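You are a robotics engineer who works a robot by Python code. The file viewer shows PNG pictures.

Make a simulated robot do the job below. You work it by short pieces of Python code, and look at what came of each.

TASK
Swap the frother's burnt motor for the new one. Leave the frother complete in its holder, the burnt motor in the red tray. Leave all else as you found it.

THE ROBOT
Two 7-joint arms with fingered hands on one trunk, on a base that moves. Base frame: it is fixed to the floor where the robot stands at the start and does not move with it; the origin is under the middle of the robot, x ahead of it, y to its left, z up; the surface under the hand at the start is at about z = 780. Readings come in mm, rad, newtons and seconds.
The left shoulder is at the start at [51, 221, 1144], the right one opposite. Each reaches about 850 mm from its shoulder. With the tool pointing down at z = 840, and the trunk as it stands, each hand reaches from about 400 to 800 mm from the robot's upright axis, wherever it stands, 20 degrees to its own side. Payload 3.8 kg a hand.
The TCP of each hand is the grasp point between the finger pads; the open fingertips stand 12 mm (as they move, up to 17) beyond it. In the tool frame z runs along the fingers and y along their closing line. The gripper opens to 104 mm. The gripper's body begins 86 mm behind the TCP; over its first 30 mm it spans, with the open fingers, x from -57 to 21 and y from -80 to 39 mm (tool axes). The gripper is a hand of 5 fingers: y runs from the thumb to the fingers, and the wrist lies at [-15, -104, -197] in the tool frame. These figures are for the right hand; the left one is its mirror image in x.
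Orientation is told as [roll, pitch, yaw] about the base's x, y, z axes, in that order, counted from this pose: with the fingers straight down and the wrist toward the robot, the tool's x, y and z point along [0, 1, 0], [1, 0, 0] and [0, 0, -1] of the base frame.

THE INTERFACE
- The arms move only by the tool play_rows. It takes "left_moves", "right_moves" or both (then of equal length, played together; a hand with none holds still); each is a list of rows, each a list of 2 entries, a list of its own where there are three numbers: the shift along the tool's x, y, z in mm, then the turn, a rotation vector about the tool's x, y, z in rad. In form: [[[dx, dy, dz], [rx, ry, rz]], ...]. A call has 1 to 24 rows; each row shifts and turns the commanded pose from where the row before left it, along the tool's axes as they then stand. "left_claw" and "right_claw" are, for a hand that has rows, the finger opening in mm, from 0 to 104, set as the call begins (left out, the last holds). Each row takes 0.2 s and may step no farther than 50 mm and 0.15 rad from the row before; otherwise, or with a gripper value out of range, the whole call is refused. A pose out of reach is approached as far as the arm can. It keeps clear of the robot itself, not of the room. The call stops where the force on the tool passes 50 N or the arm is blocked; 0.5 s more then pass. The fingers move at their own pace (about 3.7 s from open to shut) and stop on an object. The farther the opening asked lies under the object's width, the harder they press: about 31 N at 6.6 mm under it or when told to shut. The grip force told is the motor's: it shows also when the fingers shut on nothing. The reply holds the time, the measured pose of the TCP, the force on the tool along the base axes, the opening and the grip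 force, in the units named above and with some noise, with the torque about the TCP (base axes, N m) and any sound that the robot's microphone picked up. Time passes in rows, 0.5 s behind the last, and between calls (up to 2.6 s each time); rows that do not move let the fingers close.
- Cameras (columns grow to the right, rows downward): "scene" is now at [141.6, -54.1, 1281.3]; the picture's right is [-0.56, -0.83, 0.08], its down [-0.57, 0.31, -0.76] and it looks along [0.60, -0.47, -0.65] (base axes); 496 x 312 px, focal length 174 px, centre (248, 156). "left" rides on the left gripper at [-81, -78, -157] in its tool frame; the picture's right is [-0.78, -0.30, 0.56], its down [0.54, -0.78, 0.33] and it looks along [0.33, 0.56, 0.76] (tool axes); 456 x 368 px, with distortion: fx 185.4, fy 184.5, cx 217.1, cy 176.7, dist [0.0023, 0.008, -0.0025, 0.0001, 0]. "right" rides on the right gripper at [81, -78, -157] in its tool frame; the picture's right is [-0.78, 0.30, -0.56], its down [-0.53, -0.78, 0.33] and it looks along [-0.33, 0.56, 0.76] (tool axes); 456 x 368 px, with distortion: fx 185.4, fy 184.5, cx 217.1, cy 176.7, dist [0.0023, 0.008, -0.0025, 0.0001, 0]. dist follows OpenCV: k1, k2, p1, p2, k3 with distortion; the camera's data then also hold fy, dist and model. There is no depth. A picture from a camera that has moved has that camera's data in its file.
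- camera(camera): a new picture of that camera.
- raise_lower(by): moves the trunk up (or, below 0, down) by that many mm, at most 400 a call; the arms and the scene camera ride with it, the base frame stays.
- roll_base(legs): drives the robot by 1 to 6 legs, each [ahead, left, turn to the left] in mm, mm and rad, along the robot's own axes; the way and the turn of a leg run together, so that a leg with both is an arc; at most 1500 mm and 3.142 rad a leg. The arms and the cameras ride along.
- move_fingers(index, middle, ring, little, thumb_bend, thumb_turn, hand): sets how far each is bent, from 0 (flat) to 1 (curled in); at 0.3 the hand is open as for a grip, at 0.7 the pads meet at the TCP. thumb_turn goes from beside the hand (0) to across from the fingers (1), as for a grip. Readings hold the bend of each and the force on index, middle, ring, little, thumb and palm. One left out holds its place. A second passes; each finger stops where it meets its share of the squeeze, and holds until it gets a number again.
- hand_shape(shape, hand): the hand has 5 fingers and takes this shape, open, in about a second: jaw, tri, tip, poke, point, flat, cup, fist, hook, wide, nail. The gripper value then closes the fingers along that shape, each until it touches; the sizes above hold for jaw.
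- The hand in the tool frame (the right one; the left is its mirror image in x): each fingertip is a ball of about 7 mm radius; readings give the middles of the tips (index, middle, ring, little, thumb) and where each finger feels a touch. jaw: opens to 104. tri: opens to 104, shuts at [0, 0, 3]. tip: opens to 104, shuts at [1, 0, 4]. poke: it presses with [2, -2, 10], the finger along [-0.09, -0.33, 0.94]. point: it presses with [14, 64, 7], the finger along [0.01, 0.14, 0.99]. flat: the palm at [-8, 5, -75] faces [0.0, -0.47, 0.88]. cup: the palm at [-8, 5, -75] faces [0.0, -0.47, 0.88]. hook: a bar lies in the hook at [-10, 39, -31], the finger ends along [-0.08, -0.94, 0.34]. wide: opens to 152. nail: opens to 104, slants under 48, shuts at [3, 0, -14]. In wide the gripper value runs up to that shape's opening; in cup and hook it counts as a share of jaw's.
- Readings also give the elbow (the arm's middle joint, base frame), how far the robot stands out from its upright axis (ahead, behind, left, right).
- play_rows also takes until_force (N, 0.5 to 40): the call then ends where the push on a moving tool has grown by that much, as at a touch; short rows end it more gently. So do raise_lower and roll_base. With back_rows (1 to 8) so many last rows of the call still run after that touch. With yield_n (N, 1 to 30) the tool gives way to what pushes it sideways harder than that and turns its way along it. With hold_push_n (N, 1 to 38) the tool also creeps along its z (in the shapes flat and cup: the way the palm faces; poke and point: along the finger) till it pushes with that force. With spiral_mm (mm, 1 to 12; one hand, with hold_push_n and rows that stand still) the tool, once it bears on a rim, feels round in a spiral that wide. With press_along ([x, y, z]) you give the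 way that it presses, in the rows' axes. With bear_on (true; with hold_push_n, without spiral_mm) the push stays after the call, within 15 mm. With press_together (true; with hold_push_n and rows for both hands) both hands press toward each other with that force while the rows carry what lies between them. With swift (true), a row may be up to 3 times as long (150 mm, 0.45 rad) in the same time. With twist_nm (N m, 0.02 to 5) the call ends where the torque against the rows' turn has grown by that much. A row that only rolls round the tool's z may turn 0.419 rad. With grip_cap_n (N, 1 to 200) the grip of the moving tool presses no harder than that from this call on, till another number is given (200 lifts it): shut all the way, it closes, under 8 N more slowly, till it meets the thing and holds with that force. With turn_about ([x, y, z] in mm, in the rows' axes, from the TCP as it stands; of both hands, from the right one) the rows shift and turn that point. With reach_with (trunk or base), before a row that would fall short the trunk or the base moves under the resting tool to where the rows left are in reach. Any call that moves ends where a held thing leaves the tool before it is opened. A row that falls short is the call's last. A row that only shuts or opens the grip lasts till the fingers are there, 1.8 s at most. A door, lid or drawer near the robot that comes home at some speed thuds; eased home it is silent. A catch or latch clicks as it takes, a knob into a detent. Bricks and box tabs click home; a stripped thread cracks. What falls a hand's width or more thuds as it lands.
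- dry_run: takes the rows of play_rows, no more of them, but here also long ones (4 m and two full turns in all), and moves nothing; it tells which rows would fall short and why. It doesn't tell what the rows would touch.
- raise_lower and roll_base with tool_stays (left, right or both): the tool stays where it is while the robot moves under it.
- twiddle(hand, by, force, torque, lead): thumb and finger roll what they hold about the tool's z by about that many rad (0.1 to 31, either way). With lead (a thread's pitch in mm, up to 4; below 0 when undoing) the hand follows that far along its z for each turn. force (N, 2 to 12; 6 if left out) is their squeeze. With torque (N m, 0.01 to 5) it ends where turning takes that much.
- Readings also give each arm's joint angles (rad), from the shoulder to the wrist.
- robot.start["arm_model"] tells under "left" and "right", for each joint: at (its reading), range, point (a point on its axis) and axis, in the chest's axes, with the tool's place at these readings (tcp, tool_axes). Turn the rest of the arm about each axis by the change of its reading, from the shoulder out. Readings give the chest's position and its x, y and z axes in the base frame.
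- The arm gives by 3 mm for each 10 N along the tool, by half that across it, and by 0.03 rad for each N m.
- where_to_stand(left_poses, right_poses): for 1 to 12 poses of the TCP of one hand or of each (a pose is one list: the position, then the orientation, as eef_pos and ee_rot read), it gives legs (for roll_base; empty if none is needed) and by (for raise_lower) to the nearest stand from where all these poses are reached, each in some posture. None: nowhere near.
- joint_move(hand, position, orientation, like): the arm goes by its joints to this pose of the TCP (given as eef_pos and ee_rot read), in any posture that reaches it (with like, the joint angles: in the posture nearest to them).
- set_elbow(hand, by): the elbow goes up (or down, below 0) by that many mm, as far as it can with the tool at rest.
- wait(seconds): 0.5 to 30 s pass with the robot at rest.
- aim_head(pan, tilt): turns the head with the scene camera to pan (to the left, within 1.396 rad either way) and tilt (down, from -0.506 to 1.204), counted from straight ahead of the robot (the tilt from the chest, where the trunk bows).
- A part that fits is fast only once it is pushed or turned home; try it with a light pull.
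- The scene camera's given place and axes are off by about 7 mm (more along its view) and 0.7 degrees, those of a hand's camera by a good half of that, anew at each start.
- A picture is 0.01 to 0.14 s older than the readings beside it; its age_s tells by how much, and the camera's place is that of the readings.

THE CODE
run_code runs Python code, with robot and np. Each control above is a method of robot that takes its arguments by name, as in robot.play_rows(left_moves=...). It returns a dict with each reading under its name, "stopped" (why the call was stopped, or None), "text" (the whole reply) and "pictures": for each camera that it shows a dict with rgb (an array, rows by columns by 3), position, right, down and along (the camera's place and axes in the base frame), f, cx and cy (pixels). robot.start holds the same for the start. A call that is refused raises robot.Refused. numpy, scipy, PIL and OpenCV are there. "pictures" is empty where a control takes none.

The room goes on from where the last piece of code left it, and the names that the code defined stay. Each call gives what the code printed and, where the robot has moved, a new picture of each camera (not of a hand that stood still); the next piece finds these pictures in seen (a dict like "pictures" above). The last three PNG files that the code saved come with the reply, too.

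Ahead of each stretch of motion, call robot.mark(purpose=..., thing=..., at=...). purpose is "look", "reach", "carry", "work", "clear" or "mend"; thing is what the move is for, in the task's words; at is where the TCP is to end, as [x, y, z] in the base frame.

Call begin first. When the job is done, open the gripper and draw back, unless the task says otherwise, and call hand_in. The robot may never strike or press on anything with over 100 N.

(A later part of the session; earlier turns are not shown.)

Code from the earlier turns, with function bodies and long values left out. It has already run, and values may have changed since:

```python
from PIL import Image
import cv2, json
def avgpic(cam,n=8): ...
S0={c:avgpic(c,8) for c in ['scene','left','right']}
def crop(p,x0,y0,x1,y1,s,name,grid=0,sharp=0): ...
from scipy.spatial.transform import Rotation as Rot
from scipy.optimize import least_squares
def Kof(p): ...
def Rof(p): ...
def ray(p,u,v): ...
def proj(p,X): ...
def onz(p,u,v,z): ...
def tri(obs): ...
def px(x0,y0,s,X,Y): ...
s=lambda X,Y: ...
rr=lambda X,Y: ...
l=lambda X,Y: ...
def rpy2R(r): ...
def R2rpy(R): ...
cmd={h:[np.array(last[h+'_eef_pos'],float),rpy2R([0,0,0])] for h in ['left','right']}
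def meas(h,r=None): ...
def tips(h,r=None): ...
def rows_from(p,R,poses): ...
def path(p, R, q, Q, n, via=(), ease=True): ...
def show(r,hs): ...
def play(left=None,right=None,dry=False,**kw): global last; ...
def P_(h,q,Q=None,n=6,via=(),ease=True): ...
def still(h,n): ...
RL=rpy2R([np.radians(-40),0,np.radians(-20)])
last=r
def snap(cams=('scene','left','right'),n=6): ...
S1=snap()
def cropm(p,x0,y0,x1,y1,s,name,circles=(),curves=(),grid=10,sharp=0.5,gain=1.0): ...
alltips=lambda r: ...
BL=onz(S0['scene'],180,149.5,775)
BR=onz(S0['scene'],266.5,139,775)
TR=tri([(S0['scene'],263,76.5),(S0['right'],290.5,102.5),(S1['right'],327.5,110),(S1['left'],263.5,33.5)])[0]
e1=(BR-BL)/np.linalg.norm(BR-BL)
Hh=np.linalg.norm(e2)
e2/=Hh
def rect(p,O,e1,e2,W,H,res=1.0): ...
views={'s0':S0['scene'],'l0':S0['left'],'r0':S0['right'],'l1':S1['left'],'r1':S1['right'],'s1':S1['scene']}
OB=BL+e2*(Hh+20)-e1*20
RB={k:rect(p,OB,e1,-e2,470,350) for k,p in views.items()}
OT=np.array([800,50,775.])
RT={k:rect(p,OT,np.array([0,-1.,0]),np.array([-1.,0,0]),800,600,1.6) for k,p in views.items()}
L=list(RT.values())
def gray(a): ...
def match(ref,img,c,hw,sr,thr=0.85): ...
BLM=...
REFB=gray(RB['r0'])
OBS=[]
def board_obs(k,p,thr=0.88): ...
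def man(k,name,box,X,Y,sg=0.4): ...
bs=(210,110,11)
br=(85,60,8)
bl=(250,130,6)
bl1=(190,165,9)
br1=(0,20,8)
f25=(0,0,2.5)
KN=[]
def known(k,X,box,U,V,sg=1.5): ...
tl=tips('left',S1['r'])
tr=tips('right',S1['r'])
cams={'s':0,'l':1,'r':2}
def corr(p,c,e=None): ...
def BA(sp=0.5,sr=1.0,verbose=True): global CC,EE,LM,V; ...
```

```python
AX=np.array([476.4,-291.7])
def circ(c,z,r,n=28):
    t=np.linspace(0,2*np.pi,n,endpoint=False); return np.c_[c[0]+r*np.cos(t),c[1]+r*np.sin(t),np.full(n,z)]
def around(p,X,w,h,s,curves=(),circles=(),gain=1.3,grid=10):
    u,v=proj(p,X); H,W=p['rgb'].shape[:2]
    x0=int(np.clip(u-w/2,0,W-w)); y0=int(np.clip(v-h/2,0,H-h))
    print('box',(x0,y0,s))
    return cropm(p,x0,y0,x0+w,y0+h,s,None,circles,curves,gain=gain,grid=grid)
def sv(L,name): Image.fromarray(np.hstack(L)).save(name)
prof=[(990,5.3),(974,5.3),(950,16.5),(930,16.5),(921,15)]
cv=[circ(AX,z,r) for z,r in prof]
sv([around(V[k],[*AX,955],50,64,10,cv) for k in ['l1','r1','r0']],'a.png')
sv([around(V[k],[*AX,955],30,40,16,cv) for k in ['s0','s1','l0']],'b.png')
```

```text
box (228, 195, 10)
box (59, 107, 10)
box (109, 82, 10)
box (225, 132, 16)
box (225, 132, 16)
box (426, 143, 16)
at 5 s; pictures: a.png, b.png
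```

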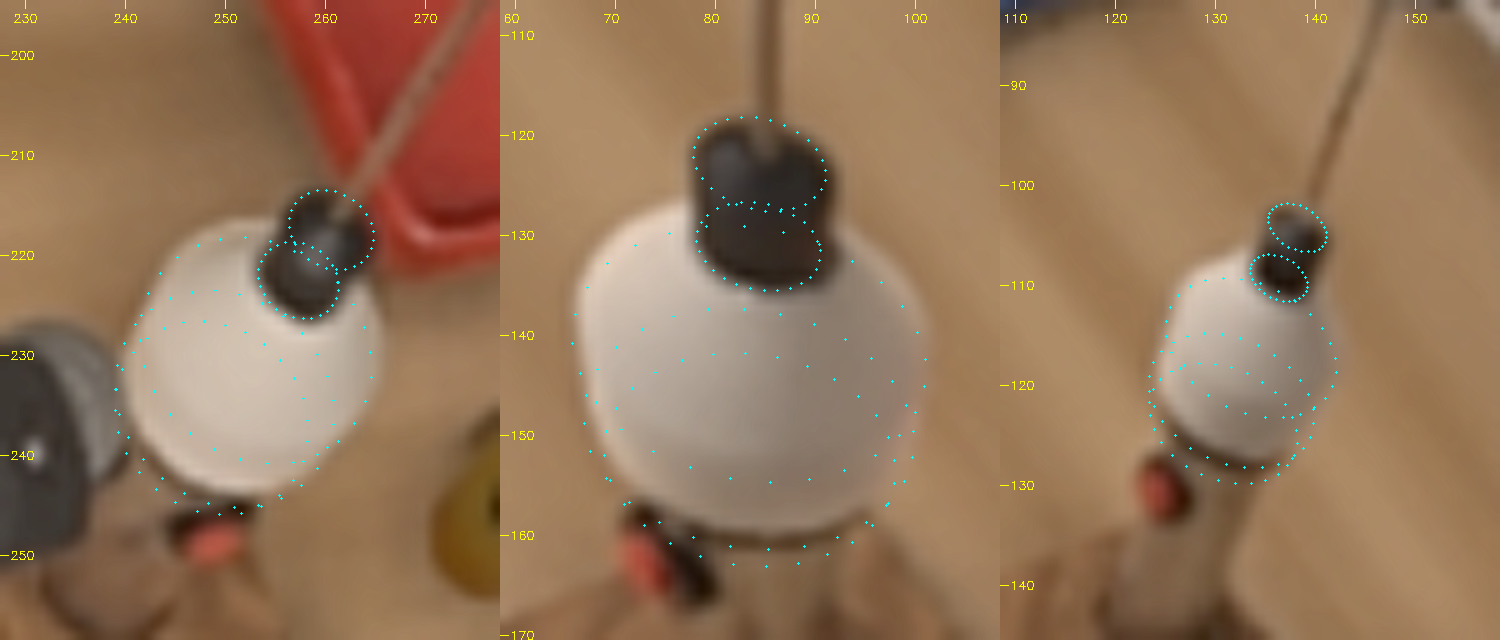

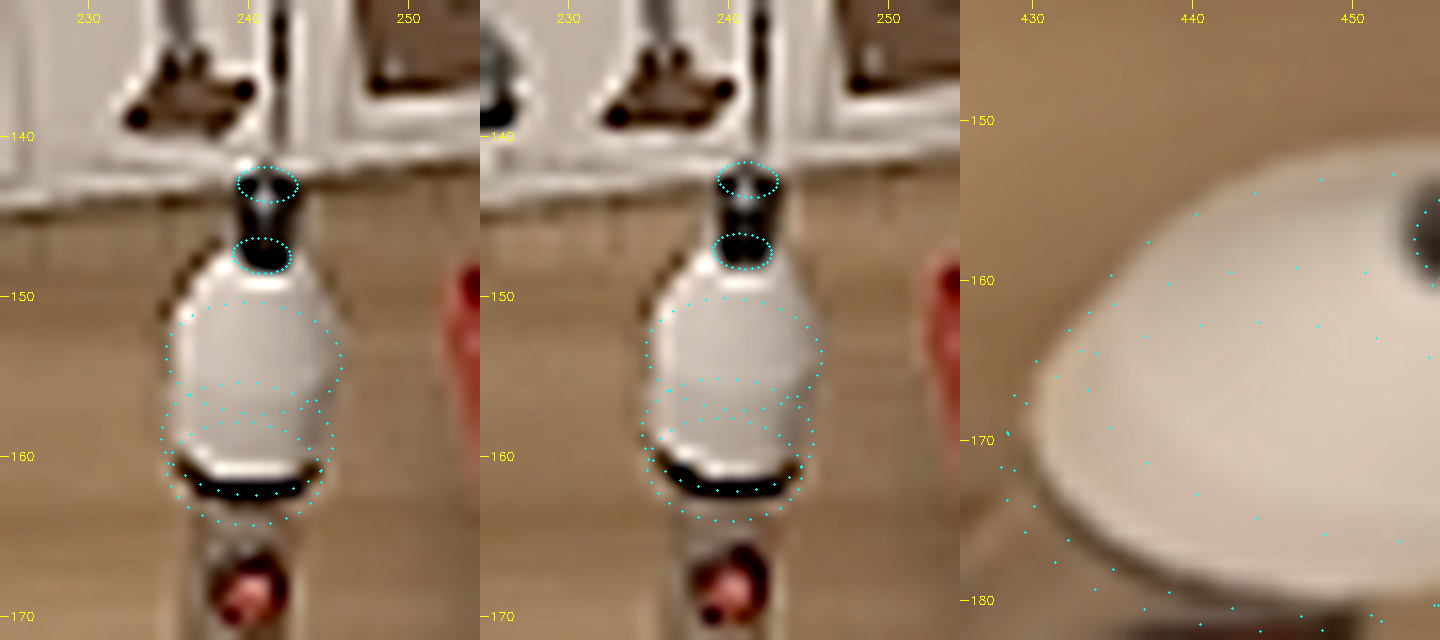

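```python
prof=[(988.5,5.3),(975.5,5.5),(954,16),(935.5,16),(927,14)]
cv=[circ(AX,z,r) for z,r in prof]
sv([around(V[k],[*AX,955],50,64,10,cv) for k in ['l1','r1','r0']],'a.png')
sv([around(V[k],[*AX,955],30,40,16,cv) for k in ['s0','s1','l0']],'b.png')
# forward kinematics check
def fk(h,r):
    m=robot.start['arm_model'][h]; T=np.eye(4)
    for a0,a,pt,ax in zip(m['at'],r[h+'_joint angles'],m['point'],m['axis']):
        Rr=Rot.from_rotvec(np.array(ax)/np.linalg.norm(ax)*(a-a0)).as_matrix(); M=np.eye(4); M[:3,:3]=Rr; M[:3,3]=np.array(pt)-Rr@np.array(pt); T=T@M
    A=np.array(r['chest axes']).T
    return np.array(r['chest position'])+A@(T[:3,:3]@np.array(m['tcp'])+T[:3,3])
for h in ['left','right']:
    off=np.array([-81 if h=='left' else 81,-78,-157])
    for S in [S0,S1]: print(h,fk(h,S['r']),meas(h,S['r'])[0],S[h]['position']-meas(h,S['r'])[1]@off)
    print(cmd[h][0])
```

```text
box (228, 195, 10)
box (59, 107, 10)
box (109, 82, 10)
box (225, 132, 16)
box (225, 132, 16)
box (426, 143, 16)
left [ 494.28  -48.68 1159.9 ] [ 494.8  -48.6 1160.3] [ 493.42  -48.76 1160.58]
left [ 499.35 -241.4  1034.21] [ 500.2 -242.9 1034.7] [ 499.52 -239.82 1035.53]
[ 499.59 -241.68 1034.28]
right [ 294.2  -443.83 1142.41] [ 294.1 -444.2 1142.8] [ 294.8  -444.46 1142.68]
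right [ 450.42 -439.12 1029.74] [ 451.9 -440.  1030. ] [ 449.89 -440.26 1028.83]
[ 450. -440. 1030.]
at 5 s; pictures: a.png, b.png
```

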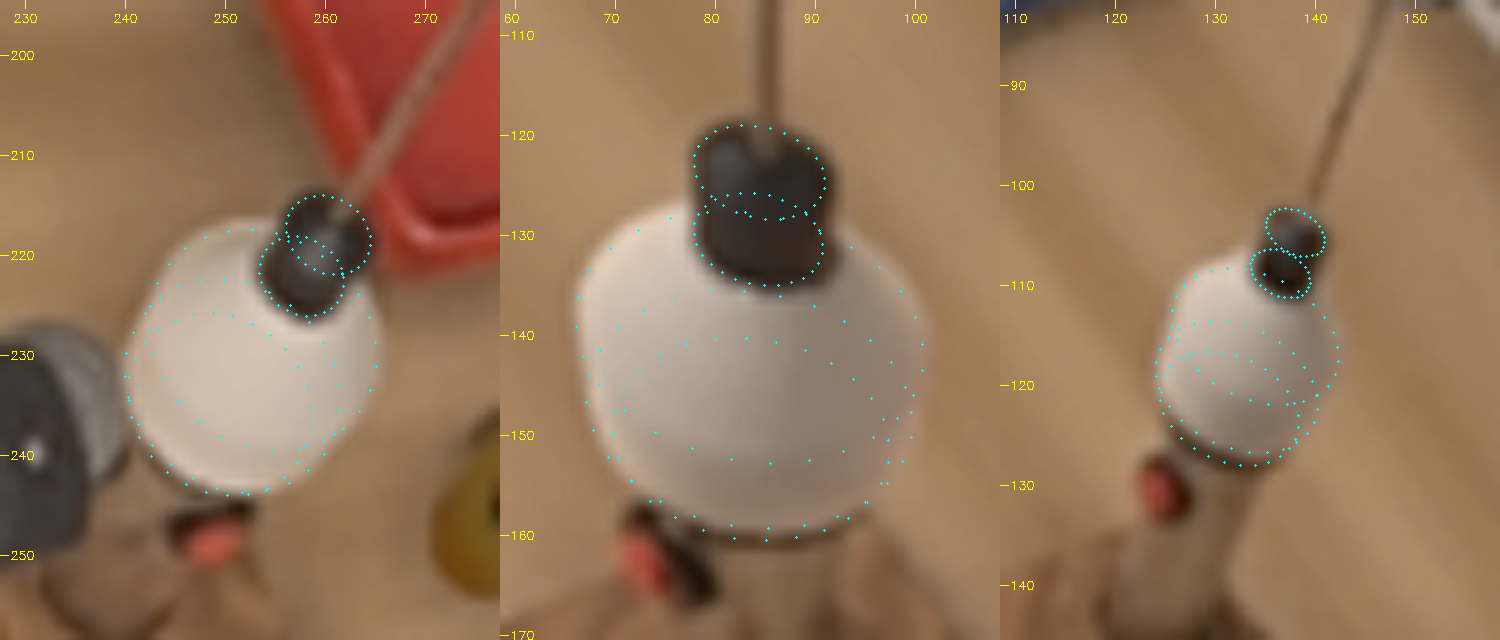

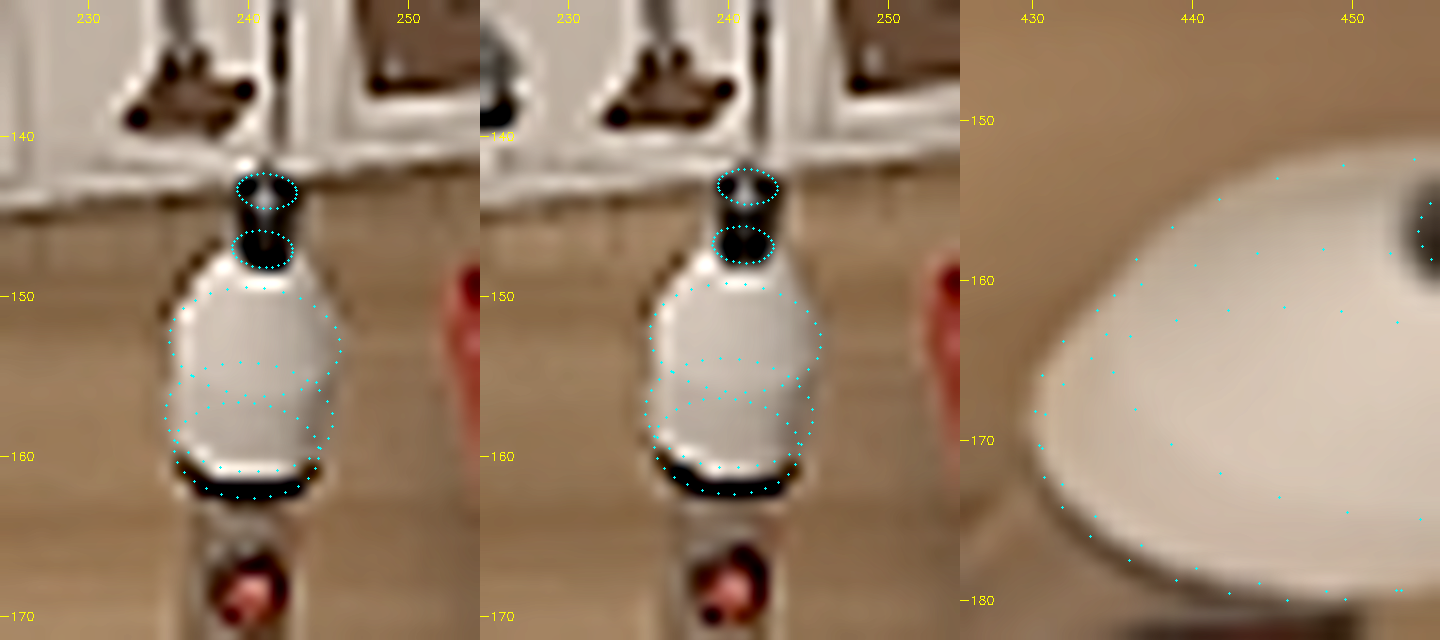

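```python
hubc=np.array([*AX,982.5])
tg=hubc-RL@np.array([-0.3,-0.7,3.0])
robot.mark(purpose='reach',thing="frother's whisk",at=[float(x) for x in tg])
r=play(left=P_('left',tg,RL,7),left_claw=22)
S2=snap()
def addviews(S,i,cs=('scene','left','right')):
    for c in cs:
        k=c[0]+str(i); views[k]=S[c]; print(k,board_obs(k,S[c]),end='; '); V[k]=corr(S[c],CC[cams[c[0]]])
def cv_(S): return {c[0]:corr(S[c],CC[cams[c[0]]]) for c in ['scene','left','right'] if c in S}
W=cv_(S2)
cv=[circ(AX,z,r_) for z,r_ in prof]+[circ(AX,1063,11)]
tp=[(t,7) for t in tips('left')[[0,4]]]
sv([around(W['l'],[*AX,980],70,80,10,cv,tp),around(W['r'],[*AX,980],70,80,10,cv,tp)],'a.png')
sv([around(W['s'],[*AX,1000],70,70,12,cv,tp)],'b.png')
def chk(h,S):
    off=np.array([-81 if h=='left' else 81,-78,-157])
    print(h,'cmd',cmd[h][0],'fk',fk(h,S['r']),'meas',meas(h,S['r'])[0],'cam',S[h]['position']-meas(h,S['r'])[1]@off)
chk('left',S2);chk('right',S2); print(tips('left')[[0,4]], tips('left')[[0,4]].mean(0))
```

```text
t 6.7 stopped: None
left pos [478.0, -289.7, 984.5] rot [-0.701, 0.0, -0.346] F [-1.0, 0.2, -0.1] T [0.02, 0.03, 0.03] w 22.5 gf 0.0 ff [0.1, 0.1, 0.1, 0.0, 0.0, 0.0]
   tips [[-0.2, 18.0, 4.6], [9.1, -4.0, -46.8], [25.2, -7.4, -54.5], [36.7, -7.3, -61.7], [0.0, -19.3, 3.2]]
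  > left joints allow a turn about the tool's z of: [0.524, -1.047]
box (186, 169, 10)
box (49, 87, 10)
box (206, 105, 12)
left cmd [ 477.8  -289.91  984.61] fk [ 477.71 -290.28  983.32] meas [ 478.  -289.7  984.5] cam [ 476.13 -288.28  985.38]
right cmd [ 450. -440. 1030.] fk [ 450.28 -440.04 1027.91] meas [ 452.1 -440.2 1029.8] cam [ 449.99 -440.46 1028.63]
[[ 493.88 -298.74  981.11]
 [ 459.14 -285.1   982.05]] [ 476.51 -291.92  981.58]
at 7 s; pictures: scene, left, a.png, b.png
```

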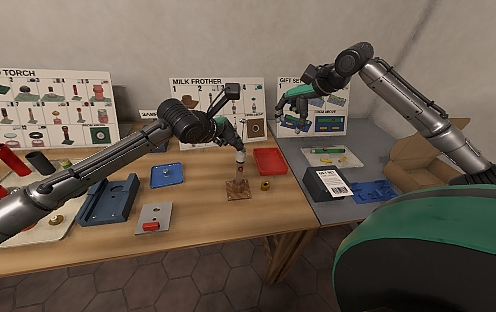

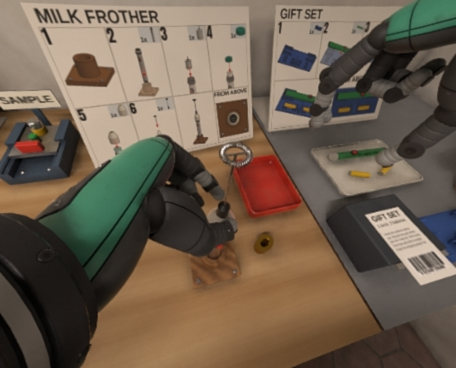

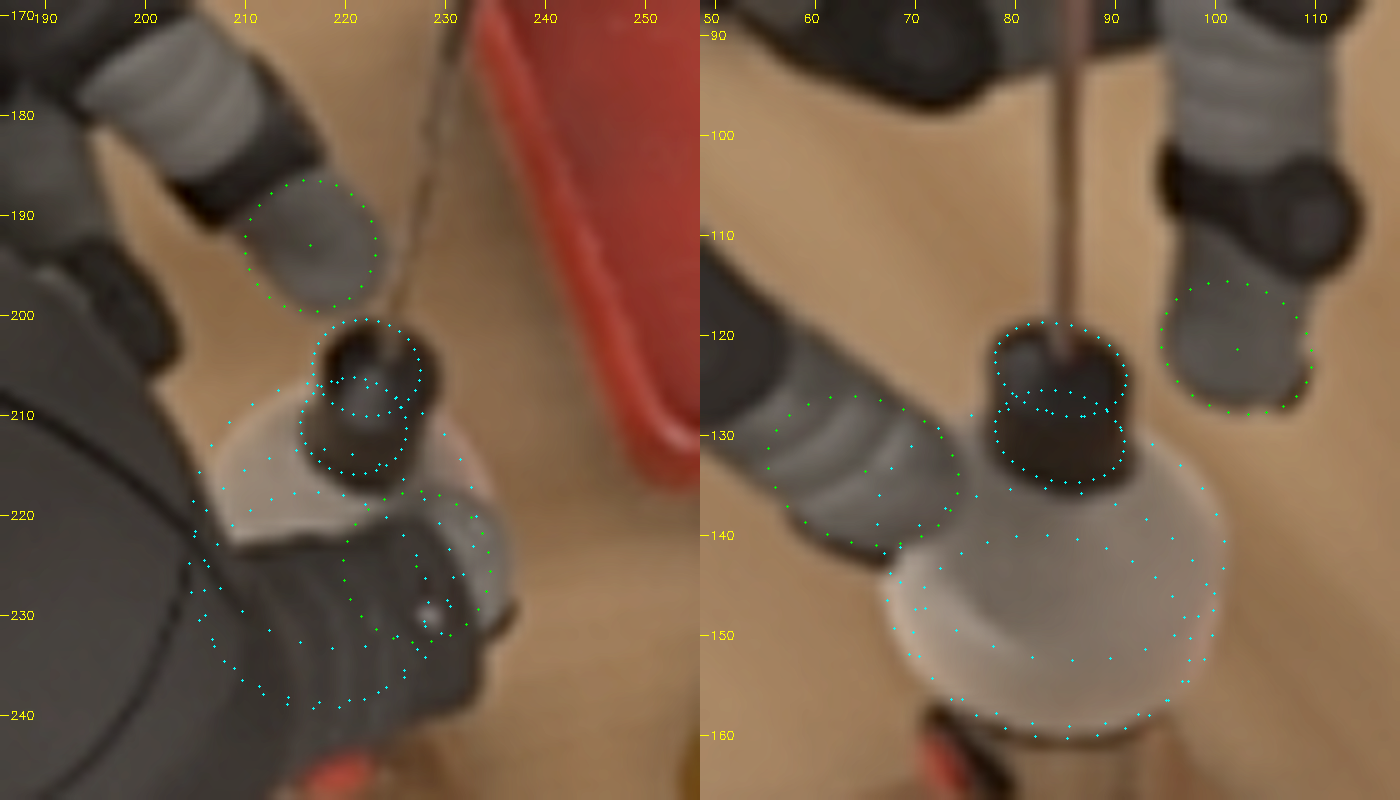

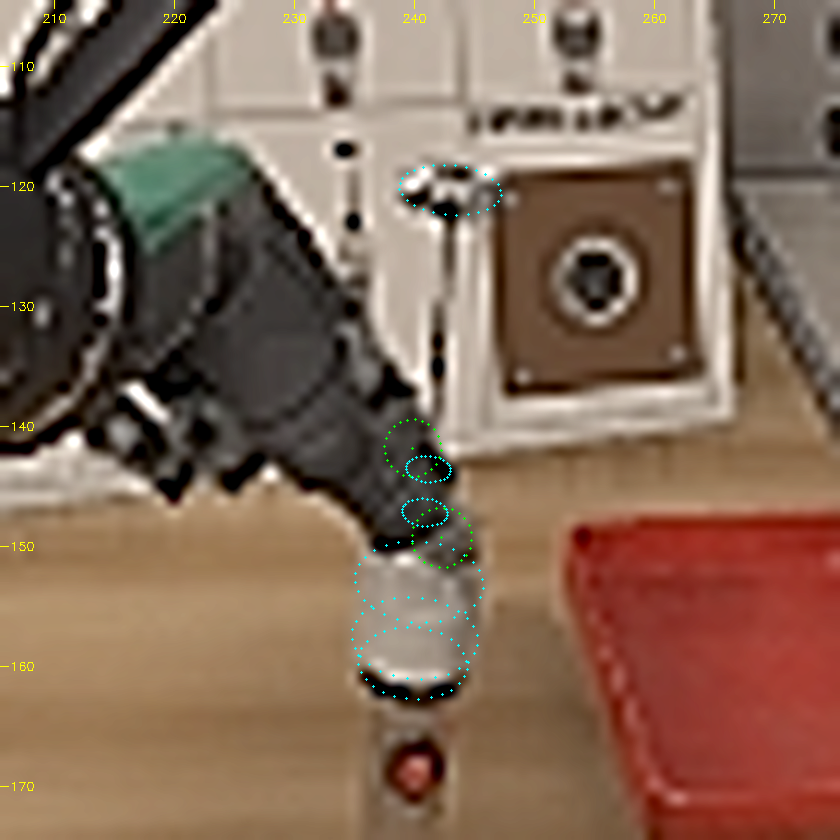

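```python
addviews(S2,2,('left','right'))
man('l2','hub',(186,169,10),370,405,0.3); man('r2','hub',(49,87,10),1063-700,408,0.3)
tl=tips('left',S2['r'])
known('l2',tl[0],(186,169,10),312,243,1.0);known('l2',tl[4],(186,169,10),440,568,1.0)
known('r2',tl[0],(49,87,10),1236-700,345,1.0);known('r2',tl[4],(49,87,10),866-700,480,1.0)
BA()
sv([around(V['l2'],[*AX,1000],110,150,7),around(V['r2'],[*AX,1000],110,150,7)],'a.png')
```

```text
l2 24; r2 22; {'s0': 0.32, 'l0': 0.22, 'r0': 0.29, 'l1': 0.26, 'l1k': 0.77, 'r1': 0.22, 'r1k': 1.04, 's1': 0.32, 'l2': 0.21, 'l2k': 0.82, 'r2': 0.14, 'r2k': 0.44, 'c': 0.69, 'e': 0.37}
[[ 3.13 -3.2   2.63  9.93  0.63 -7.1   0.17 -0.11 -0.07]
 [-2.33  1.34  7.41 -5.63  1.9  -0.37  0.13  0.29 -0.15]
 [ 2.23  0.49 -1.18  0.01 -3.32 -4.5   0.11  0.29 -0.36]]
[[ 0.03 -0.05  0.02  0.12  0.   -0.16]
 [ 0.03  0.15 -0.11  0.12  0.22  0.27]
 [-0.4   0.23 -0.03 -0.69 -0.77  0.11]
 [ 0.28  0.2   0.13 -0.66  0.57 -0.01]
 [ 0.3   0.    0.15  0.31  0.1  -0.31]
 [ 0.02  0.01 -0.01  0.01  0.01  0.06]
 [-0.41 -0.31  0.07  0.31 -0.73 -0.28]
 [ 0.17 -0.21 -0.14  0.36  0.51  0.03]]
BL [ 519.26 -273.54  790.47] [1.54 1.56 4.02]
BR [ 494.09 -334.62  788.46] [1.43 0.96 3.03]
FL [ 458.98 -248.09  789.02] [0.82 0.8  1.94]
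FR [ 432.93 -308.42  788.68] [0.76 0.81 1.95]
bat [ 413.3  -725.11  790.66] [1.27 5.37 4.94]
button [ 463.65 -286.03  900.59] [0.63 0.58 1.33]
hole1 [532.37 -30.67 786.53] [1.92 1.53 3.82]
hole2 [502.41 -19.15 789.31] [1.13 1.5  2.99]
hub [ 476.65 -291.64  981.3 ] [0.55 0.41 0.96]
motor [668.42 -96.25 808.38] [1.74 1.41 2.25]
pen [ 461.29 -764.49  809.01] [1.5  6.14 4.96]
ring [ 476.18 -291.5  1062.65] [0.59 0.47 0.79]
stand [ 435.45 -383.54  801.95] [0.87 0.97 2.2 ]
box (169, 124, 7)
box (29, 42, 7)
at 7 s; pictures: a.png
```

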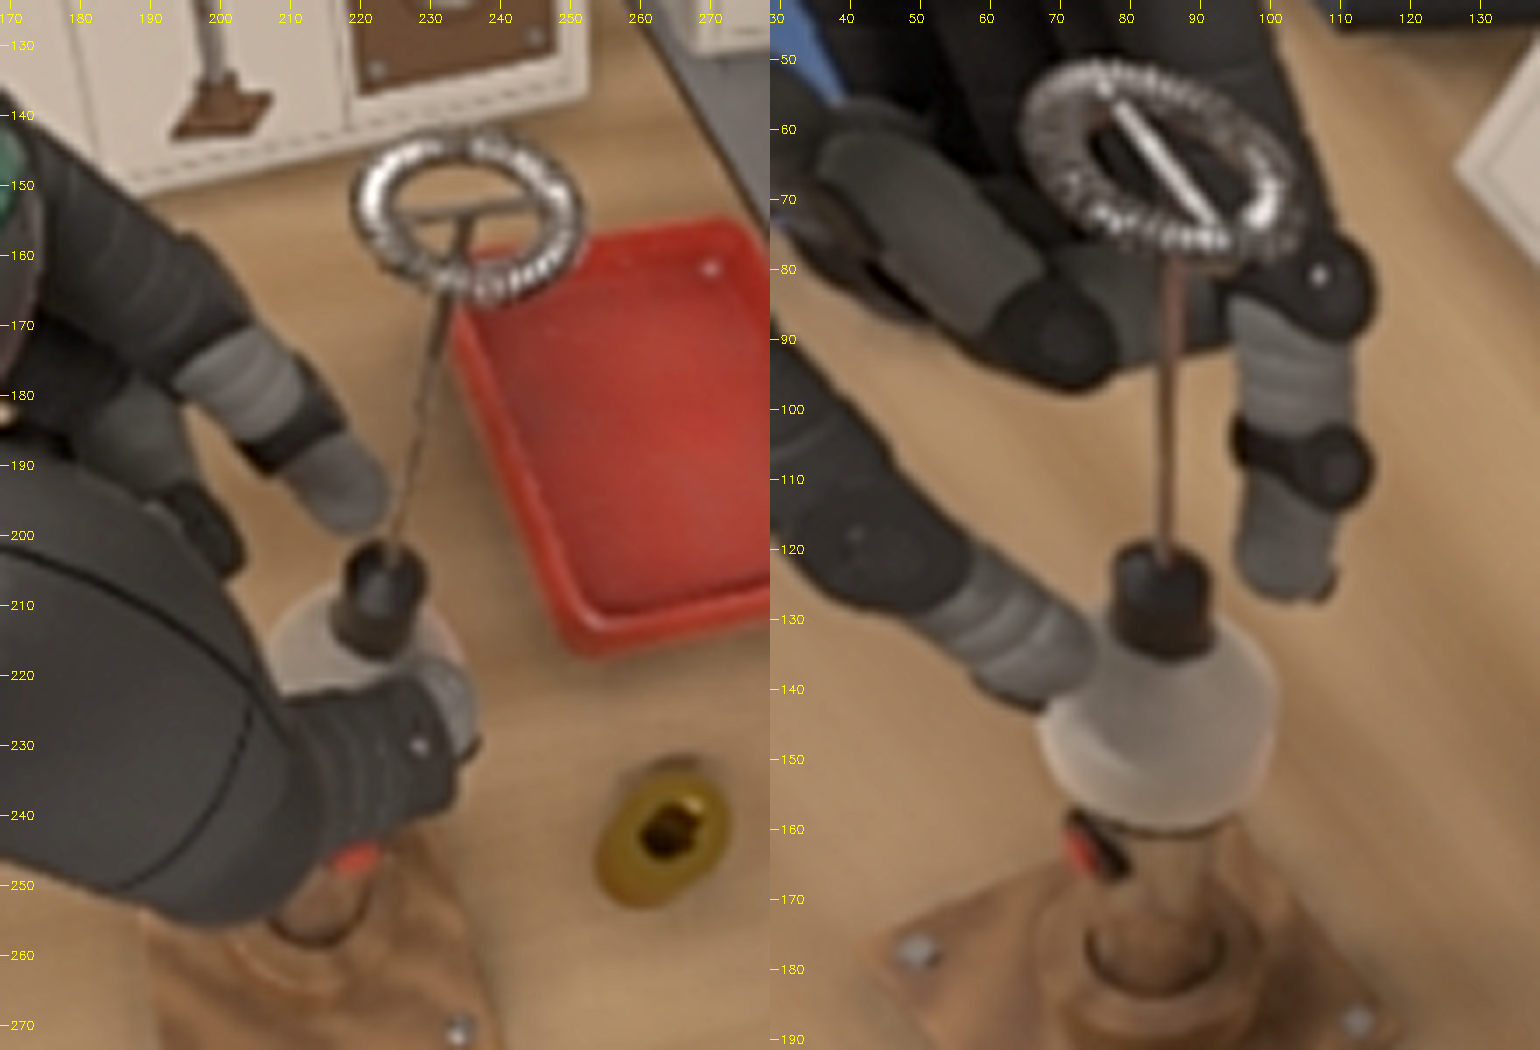

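```python
r=play(left=still('left',3),left_claw=0,grip_cap_n=20)
S3=snap(); W=cv_(S3)
tp=[(t,7) for t in tips('left')[[0,4]]]
sv([around(W['l'],[*AX,1000],90,110,8,cv,tp),around(W['r'],[*AX,1000],90,110,8,cv,tp)],'a.png')
chk('left',S3); print(tips('left')[[0,4]], tips('left')[[0,4]].mean(0))
```

```text
t 8.6 stopped: None
left pos [477.9, -289.6, 984.6] rot [-0.701, 0.0, -0.346] F [-0.7, 0.0, 0.4] T [-0.01, 0.04, -0.02] w 8.7 gf 8.8 ff [8.0, 0.0, 0.1, 0.0, 7.8, 0.0]
   tips [[-1.4, 10.1, 3.9], [8.0, -2.9, -55.6], [24.5, -6.8, -62.7], [35.9, -7.8, -68.8], [0.0, -12.2, 3.4]]
  > left_mean force: [-0.1, -0.02, -0.24]
  > left_touch: [[0.0, 6.2, 2.6], -, -, -, [1.2, -6.4, 1.5]]
  > right_mean force: [0.07, 0.13, 0.11]
  > left joints allow a turn about the tool's z of: [0.524, -1.047]
box (179, 144, 8)
box (40, 61, 8)
left cmd [ 477.8  -289.91  984.61] fk [ 477.11 -290.31  984.29] meas [ 477.9 -289.6  984.6] cam [ 476.03 -288.18  985.58]
[[ 486.19 -296.4   982.52]
 [ 465.68 -287.53  982.  ]] [ 475.93 -291.96  982.26]
at 9 s; pictures: scene, left, a.png
```

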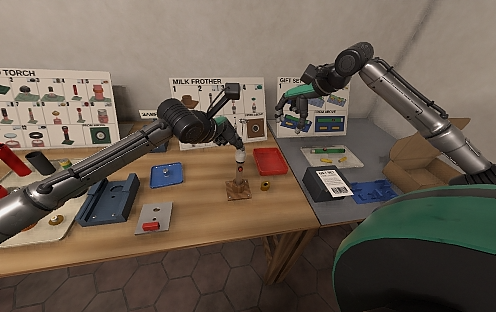

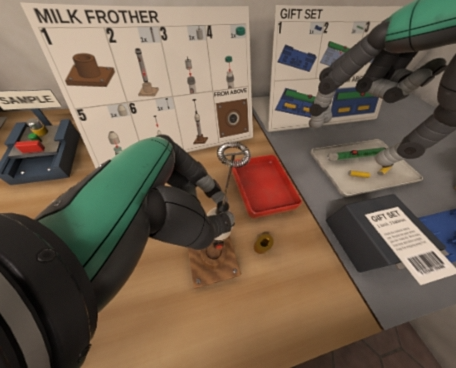

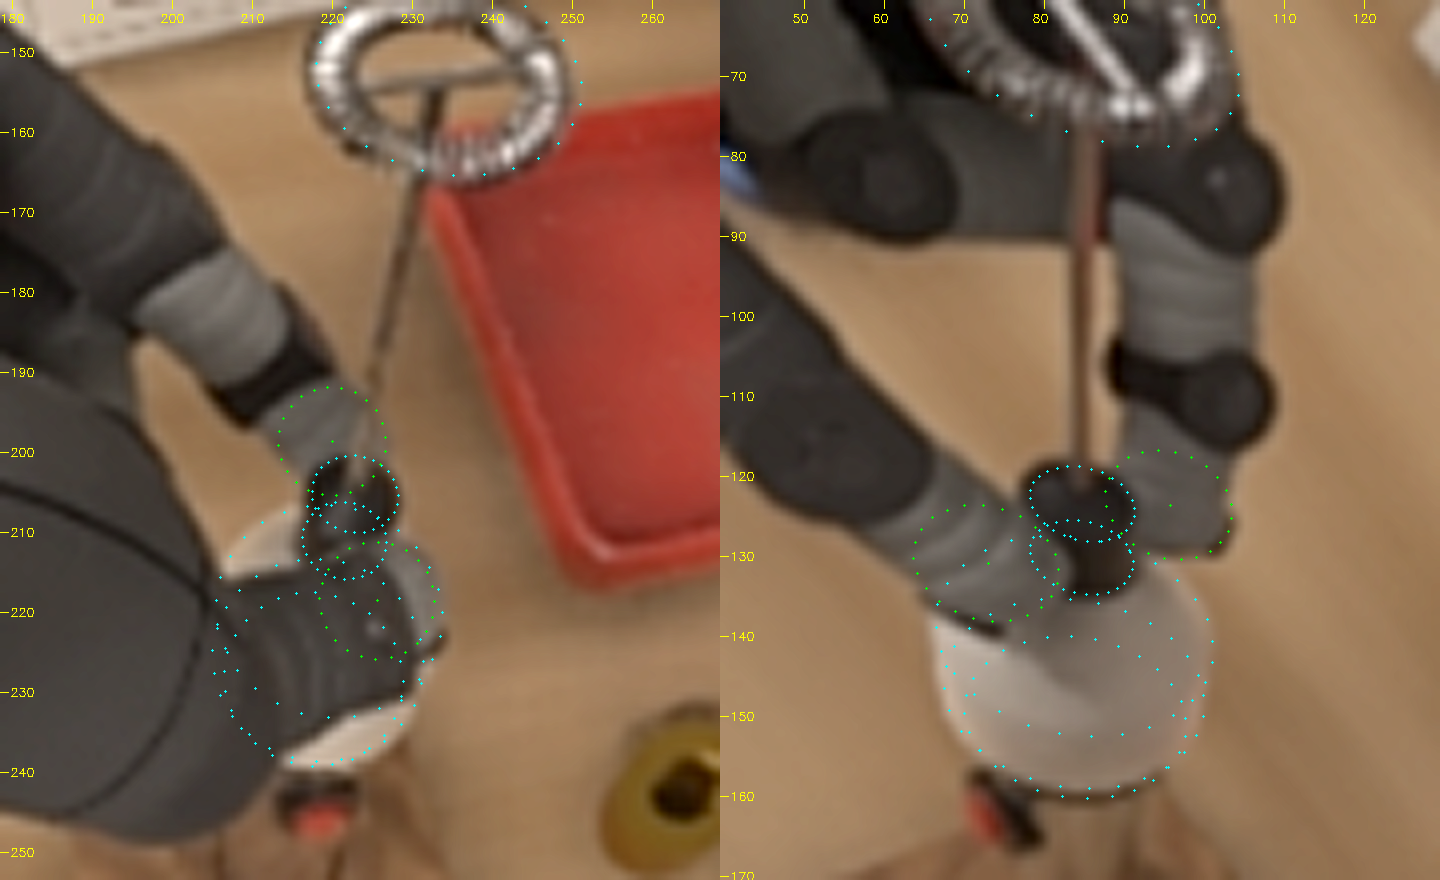

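```python
WH=[cmd['left'][0].copy(),meas('left')[0].copy()]
tg=WH[0]+[0,0,8]
robot.mark(purpose='work',thing="frother's whisk",at=[float(x) for x in tg])
r=play(left=still('left',1)+P_('left',tg,None,5,ease=False),until_force=14)
S4=snap(); W=cv_(S4)
tp=[(t,7) for t in tips('left')[[0,4]]]
sv([around(W['l'],[*AX,1000],90,130,7,cv,tp),around(W['r'],[*AX,990],90,130,7,cv,tp)],'a.png')
sv([around(cv_(S)['s'],[*AX,950],50,90,11,cv) for S in [S3,S4]],'b.png')
chk('left',S4); print(tips('left')[[0,4]], tips('left')[[0,4]].mean(0))
```

```text
t 10.2 stopped: None
left pos [478.6, -290.6, 991.4] rot [-0.701, 0.0, -0.346] F [0.2, -0.1, -1.8] T [-0.01, -0.02, -0.01] w 10.4 gf 16.9 ff [10.1, 0.1, 0.1, 0.1, 9.9, 0.0]
   tips [[-1.1, 11.8, 4.2], [7.9, -2.9, -59.0], [24.8, -3.5, -66.1], [37.4, -6.2, -70.8], [0.2, -10.8, 2.1]]
  > left_touch: [[-0.1, 6.3, 3.3], -, -, -, [1.3, -5.4, 2.1]]
  > left joints allow a turn about the tool's z of: [1.571, -1.047]
box (179, 139, 7)
box (39, 57, 7)
box (215, 108, 11)
box (215, 108, 11)
left cmd [ 477.8  -289.91  992.61] fk [ 478.65 -290.31  990.86] meas [ 478.6 -290.6  991.4] cam [ 477.23 -288.28  993.38]
[[ 488.5  -297.94  988.9 ]
 [ 468.03 -288.07  989.67]] [ 478.26 -293.    989.28]
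at 10 s; pictures: scene, left, a.png, b.png
```

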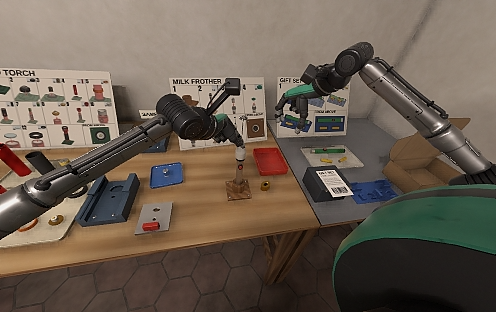

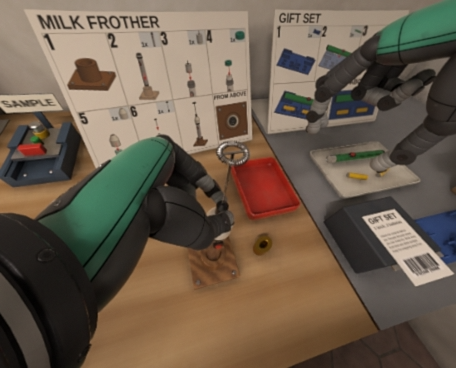

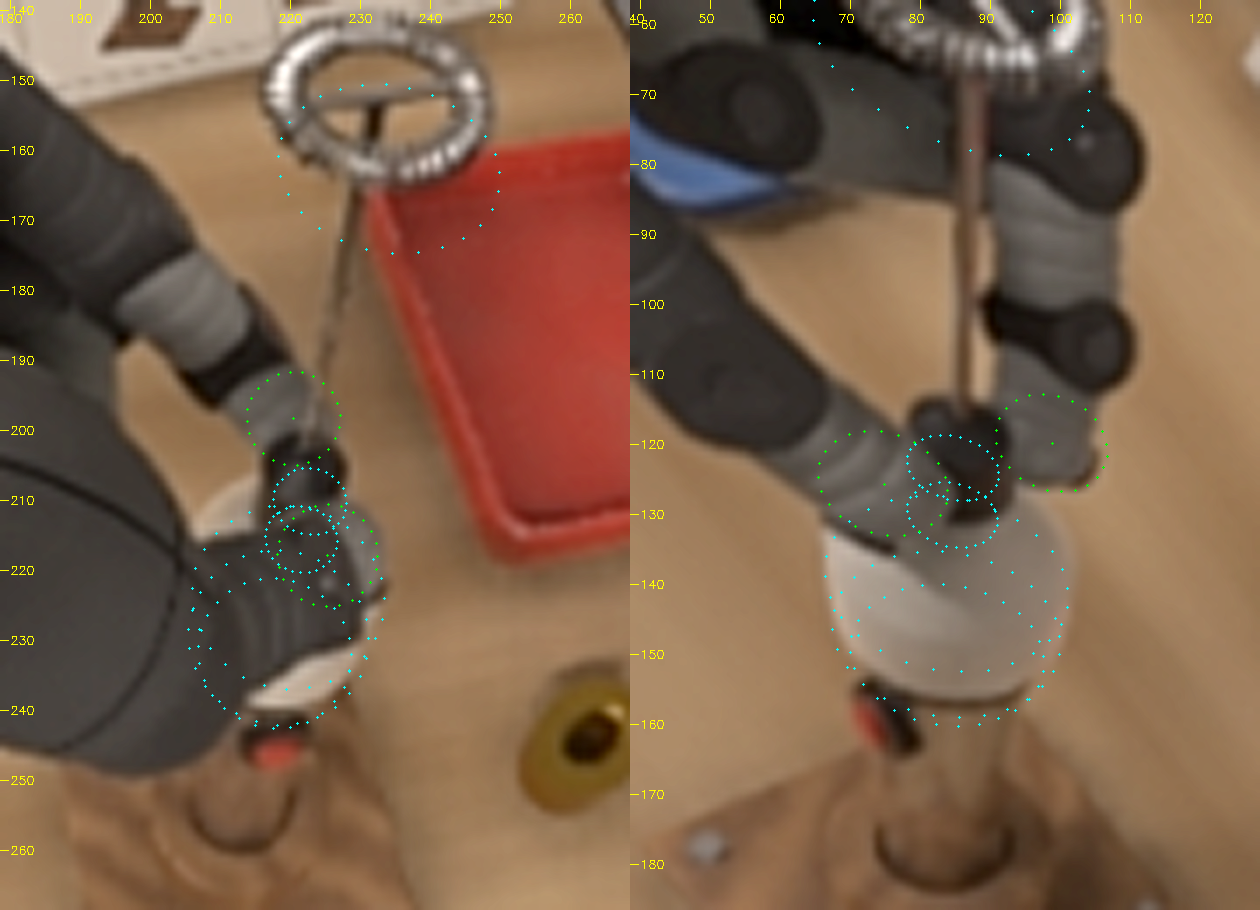

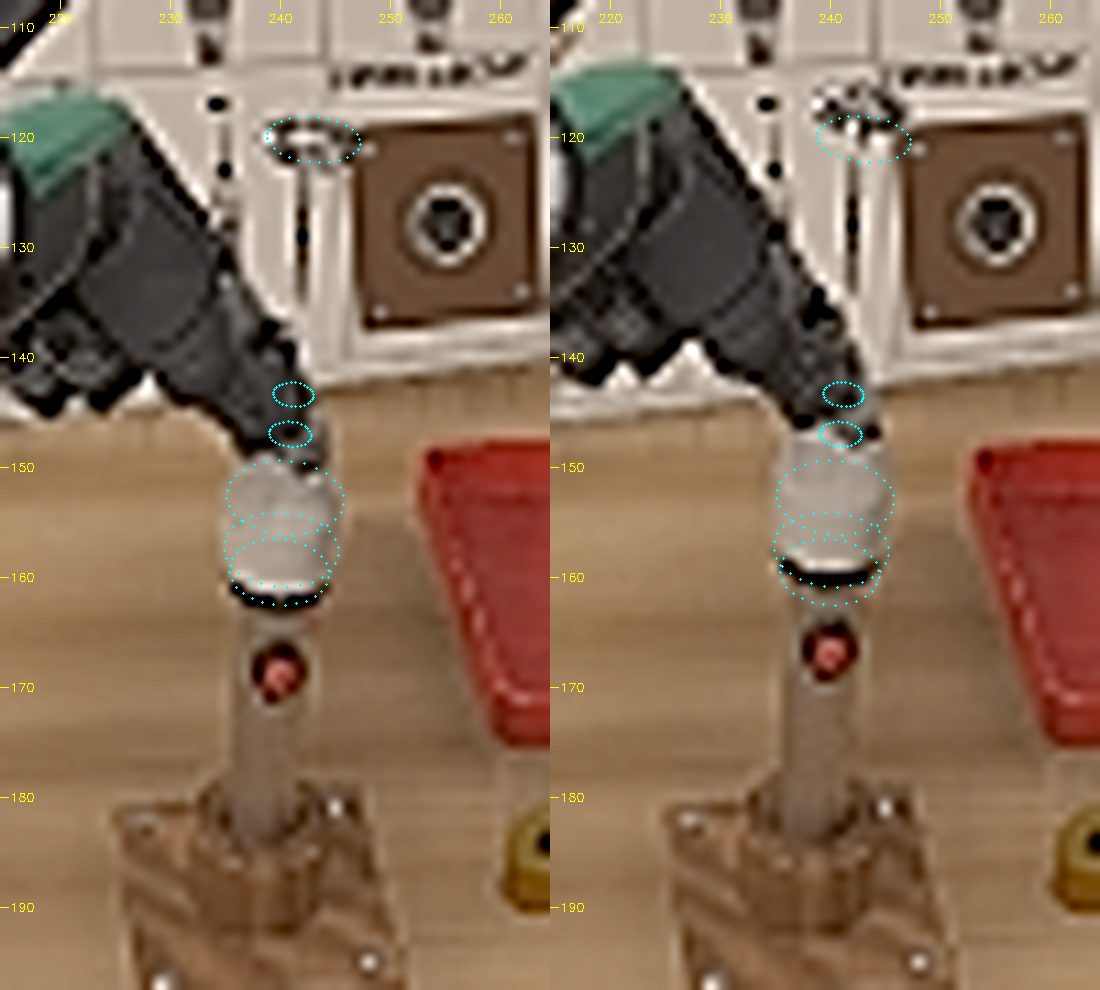

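```python
AX=np.array([476.4,-291.5]); ST=np.array([435.5,-383.5])
prof=[(988,5.3),(975,5.5),(954,16),(935,16),(926,14)]
cv=[circ(AX,z,r_) for z,r_ in prof]
cv2_=[circ(AX,z,r_) for z,r_ in [(900,11.5),(860,11.5),(815,11.5),(815,18),(788,18)]]+[circ(ST,802,6),circ(ST,802,14),circ(ST,780,14)]
sv([around(V['l2'],[460,-325,830],100,80,7,cv2_),around(V['r1'],[460,-325,820],100,80,7,cv2_)],'a.png')
sv([around(V['s0'],[460,-325,830],50,40,14,cv2_),around(V['r0'],[460,-325,820],70,56,10,cv2_)],'b.png')
RH=rpy2R([np.radians(-78),0,np.radians(-5)])
hold=np.array([*AX,862.])
preH=hold-RH[:,2]*75
RW=rpy2R([np.radians(35),0,np.radians(-10)])
stem=np.array([*AX,1006.])
preW=stem-RW[:,2]*85
print(preH,preW)
_=play(left=P_('left',preH,RH,10,via=[cmd['left'][0]+[25,85,15]])+path(preH,RH,hold,RH,4),right=P_('right',preW,RW,10)+path(preW,RW,stem,RW,4),dry=True)
_=play(right=P_('right',[*ST,812],RW,6)+[(np.array([350,-340,795.]),rpy2R([0,0,0]))],dry=True)
```

```text
box (184, 205, 7)
box (46, 155, 7)
box (223, 160, 14)
box (96, 128, 10)
[ 482.79 -218.42  877.59] [ 467.93 -339.51 1075.63]
every row is in reach
left fingertips at the last pose, as now bent (base frame): [[486.0, -297.0, 862.0], [479.0, -232.0, 866.0], [478.0, -222.0, 851.0], [476.0, -214.0, 840.0], [465.0, -293.0, 861.0]]
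right fingertips at the last pose, as now bent (base frame): [[513.0, -288.0, 1008.0], [512.0, -302.0, 997.0], [460.0, -341.0, 1036.0], [457.0, -354.0, 1034.0], [440.0, -283.0, 1003.0]]
every row is in reach
right fingertips at the last pose, as now bent (base frame): [[386.0, -330.0, 791.0], [387.0, -348.0, 791.0], [343.0, -364.0, 850.0], [342.0, -376.0, 856.0], [313.0, -339.0, 792.0]]
at 10 s; pictures: scene, a.png, b.png
```

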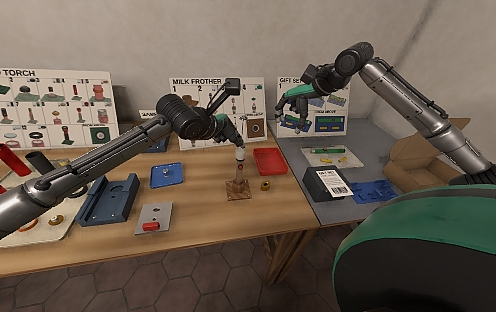

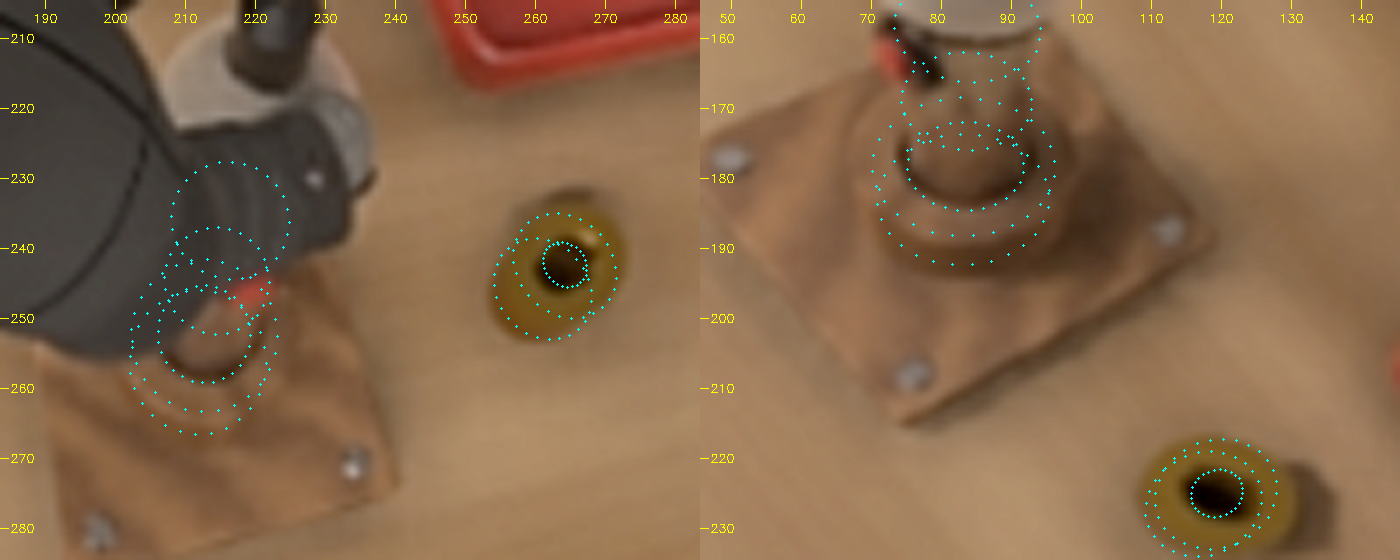

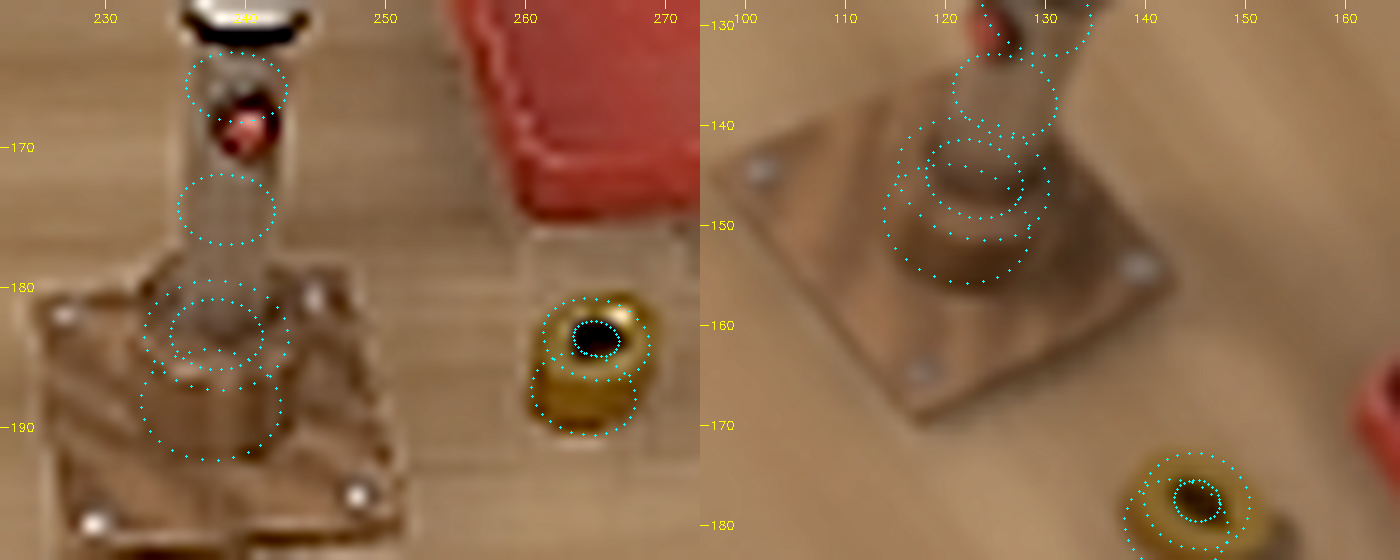

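```python
robot.mark(purpose='mend',thing="frother",at=[float(x) for x in WH[0]])
r=play(left=P_('left',WH[0]+[-0.3,0,-0.3],None,3,ease=False),until_force=4)
r=play(left=still('left',1),left_claw=28)
hold=np.array([*AX,864.]); preH=hold-RH[:,2]*60
robot.mark(purpose='reach',thing="frother's handle",at=[float(x) for x in hold])
r=play(left=P_('left',preH,RH,9,via=[cmd['left'][0]+[18,60,25],preH+[0,15,60]]),right=P_('right',preW,RW,9),left_claw=70,right_claw=70)
r=robot.hand_shape(shape='tri',hand='left'); last=r; show(r,['left'])
r=robot.hand_shape(shape='tip',hand='right'); last=r; show(r,['right'])
S5=snap(); W=cv_(S5)
cvw=cv+[circ(AX,1062.6,11)]
sv([around(W['l'],[*AX,930],130,200,5,cvw+cv2_),around(W['r'],[*AX,990],130,200,5,cvw)],'a.png')
chk('left',S5);chk('right',S5)
```

```text
t 11.3 stopped: None
left pos [477.3, -290.0, 984.4] rot [-0.701, -0.002, -0.348] F [-0.2, 0.5, 0.2] T [-0.02, 0.01, 0.02] w 7.5 gf 19.6 ff [17.5, 0.0, 0.0, 0.1, 17.3, 0.0]
   tips [[-1.2, 9.9, 4.3], [7.9, -2.9, -59.0], [24.8, -3.5, -66.1], [37.4, -6.2, -70.8], [-0.4, -9.6, 1.8]]
  > left_touch: [[-0.1, 6.8, 3.8], -, -, -, [1.0, -4.7, 2.2]]
  > left joints allow a turn about the tool's z of: [0.524, -1.047]
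t 13.0 stopped: None
left pos [477.3, -290.0, 984.3] rot [-0.701, 0.0, -0.346] F [0.6, -1.2, 0.4] T [-0.02, 0.04, -0.01] w 29.2 gf 0.1 ff [0.0, 0.1, 0.0, 0.0, 0.0, 0.1]
   tips [[-0.6, 21.7, 4.2], [8.5, -3.8, -50.3], [24.7, -6.8, -55.4], [36.6, -8.6, -62.8], [0.5, -22.5, 1.6]]
  > left_mean force: [-0.05, 0.03, 0.38]
  > right_mean force: [0.09, 0.02, 0.06]
  > left joints allow a turn about the tool's z of: [0.524, -1.047]
t 15.3 stopped: None
left pos [481.4, -232.6, 874.7] rot [-1.365, -0.002, -0.086] F [0.5, 0.3, 0.0] T [0.0, -0.01, 0.01] w 73.8 gf 0.1 ff [0.1, 0.1, 0.0, 0.0, 0.0, 0.1]
   tips [[0.0, 42.2, 4.2], [9.9, -4.9, -47.1], [24.3, -6.9, -54.8], [36.4, -8.0, -62.6], [-0.3, -43.2, 3.0]]
right pos [468.9, -338.3, 1075.6] rot [0.609, 0.0, -0.172] F [-0.1, 0.4, -0.3] T [-0.05, -0.02, -0.01] w 69.5 gf 0.0 ff [0.0, 0.1, 0.0, 0.0, 0.0, 0.0]
   tips [[9.3, 40.3, 3.5], [-8.6, 42.3, 3.9], [-25.4, -6.4, -55.5], [-36.4, -8.1, -61.3], [0.2, -42.9, 3.0]]
  > left joints allow a turn about the tool's z of: [1.571, -2.618]
  > right joints allow a turn about the tool's z of: [2.967, -2.269]
t 16.2 stopped: None
left pos [481.3, -232.6, 874.9] rot [-1.363, -0.002, -0.084] F [-0.7, 0.4, -0.7] T [0.0, 0.01, 0.0] w 95.1 gf 0.0 ff [0.1, 0.1, 0.1, 0.0, 0.0, 0.0]
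   tips [[-7.6, 58.0, 2.6], [9.6, 54.3, 4.2], [24.3, -6.9, -54.8], [36.4, -8.0, -62.6], [0.1, -59.3, 1.7]]
t 17.2 stopped: None
right pos [468.8, -338.4, 1075.6] rot [0.608, 0.001, -0.171] F [-0.6, 0.0, 0.2] T [-0.03, 0.0, -0.01] w 90.9 gf 0.0 ff [0.0, 0.1, 0.0, 0.0, 0.0, 0.1]
   tips [[1.1, 57.6, 1.9], [-9.7, -4.2, -43.1], [-25.4, -6.4, -55.5], [-36.4, -8.1, -61.3], [-0.9, -59.5, 1.5]]
box (225, 88, 5)
box (117, 125, 5)
left cmd [ 481.52 -233.03  876.47] fk [ 480.21 -233.02  875.25] meas [ 481.4 -232.5  874.8] cam [ 479.64 -231.67  878.25]
right cmd [ 467.93 -339.51 1075.63] fk [ 467.29 -339.03 1074.94] meas [ 468.8 -338.4 1075.6] cam [ 467.94 -339.18 1075.39]
at 19 s; pictures: scene, right, left, a.png
```

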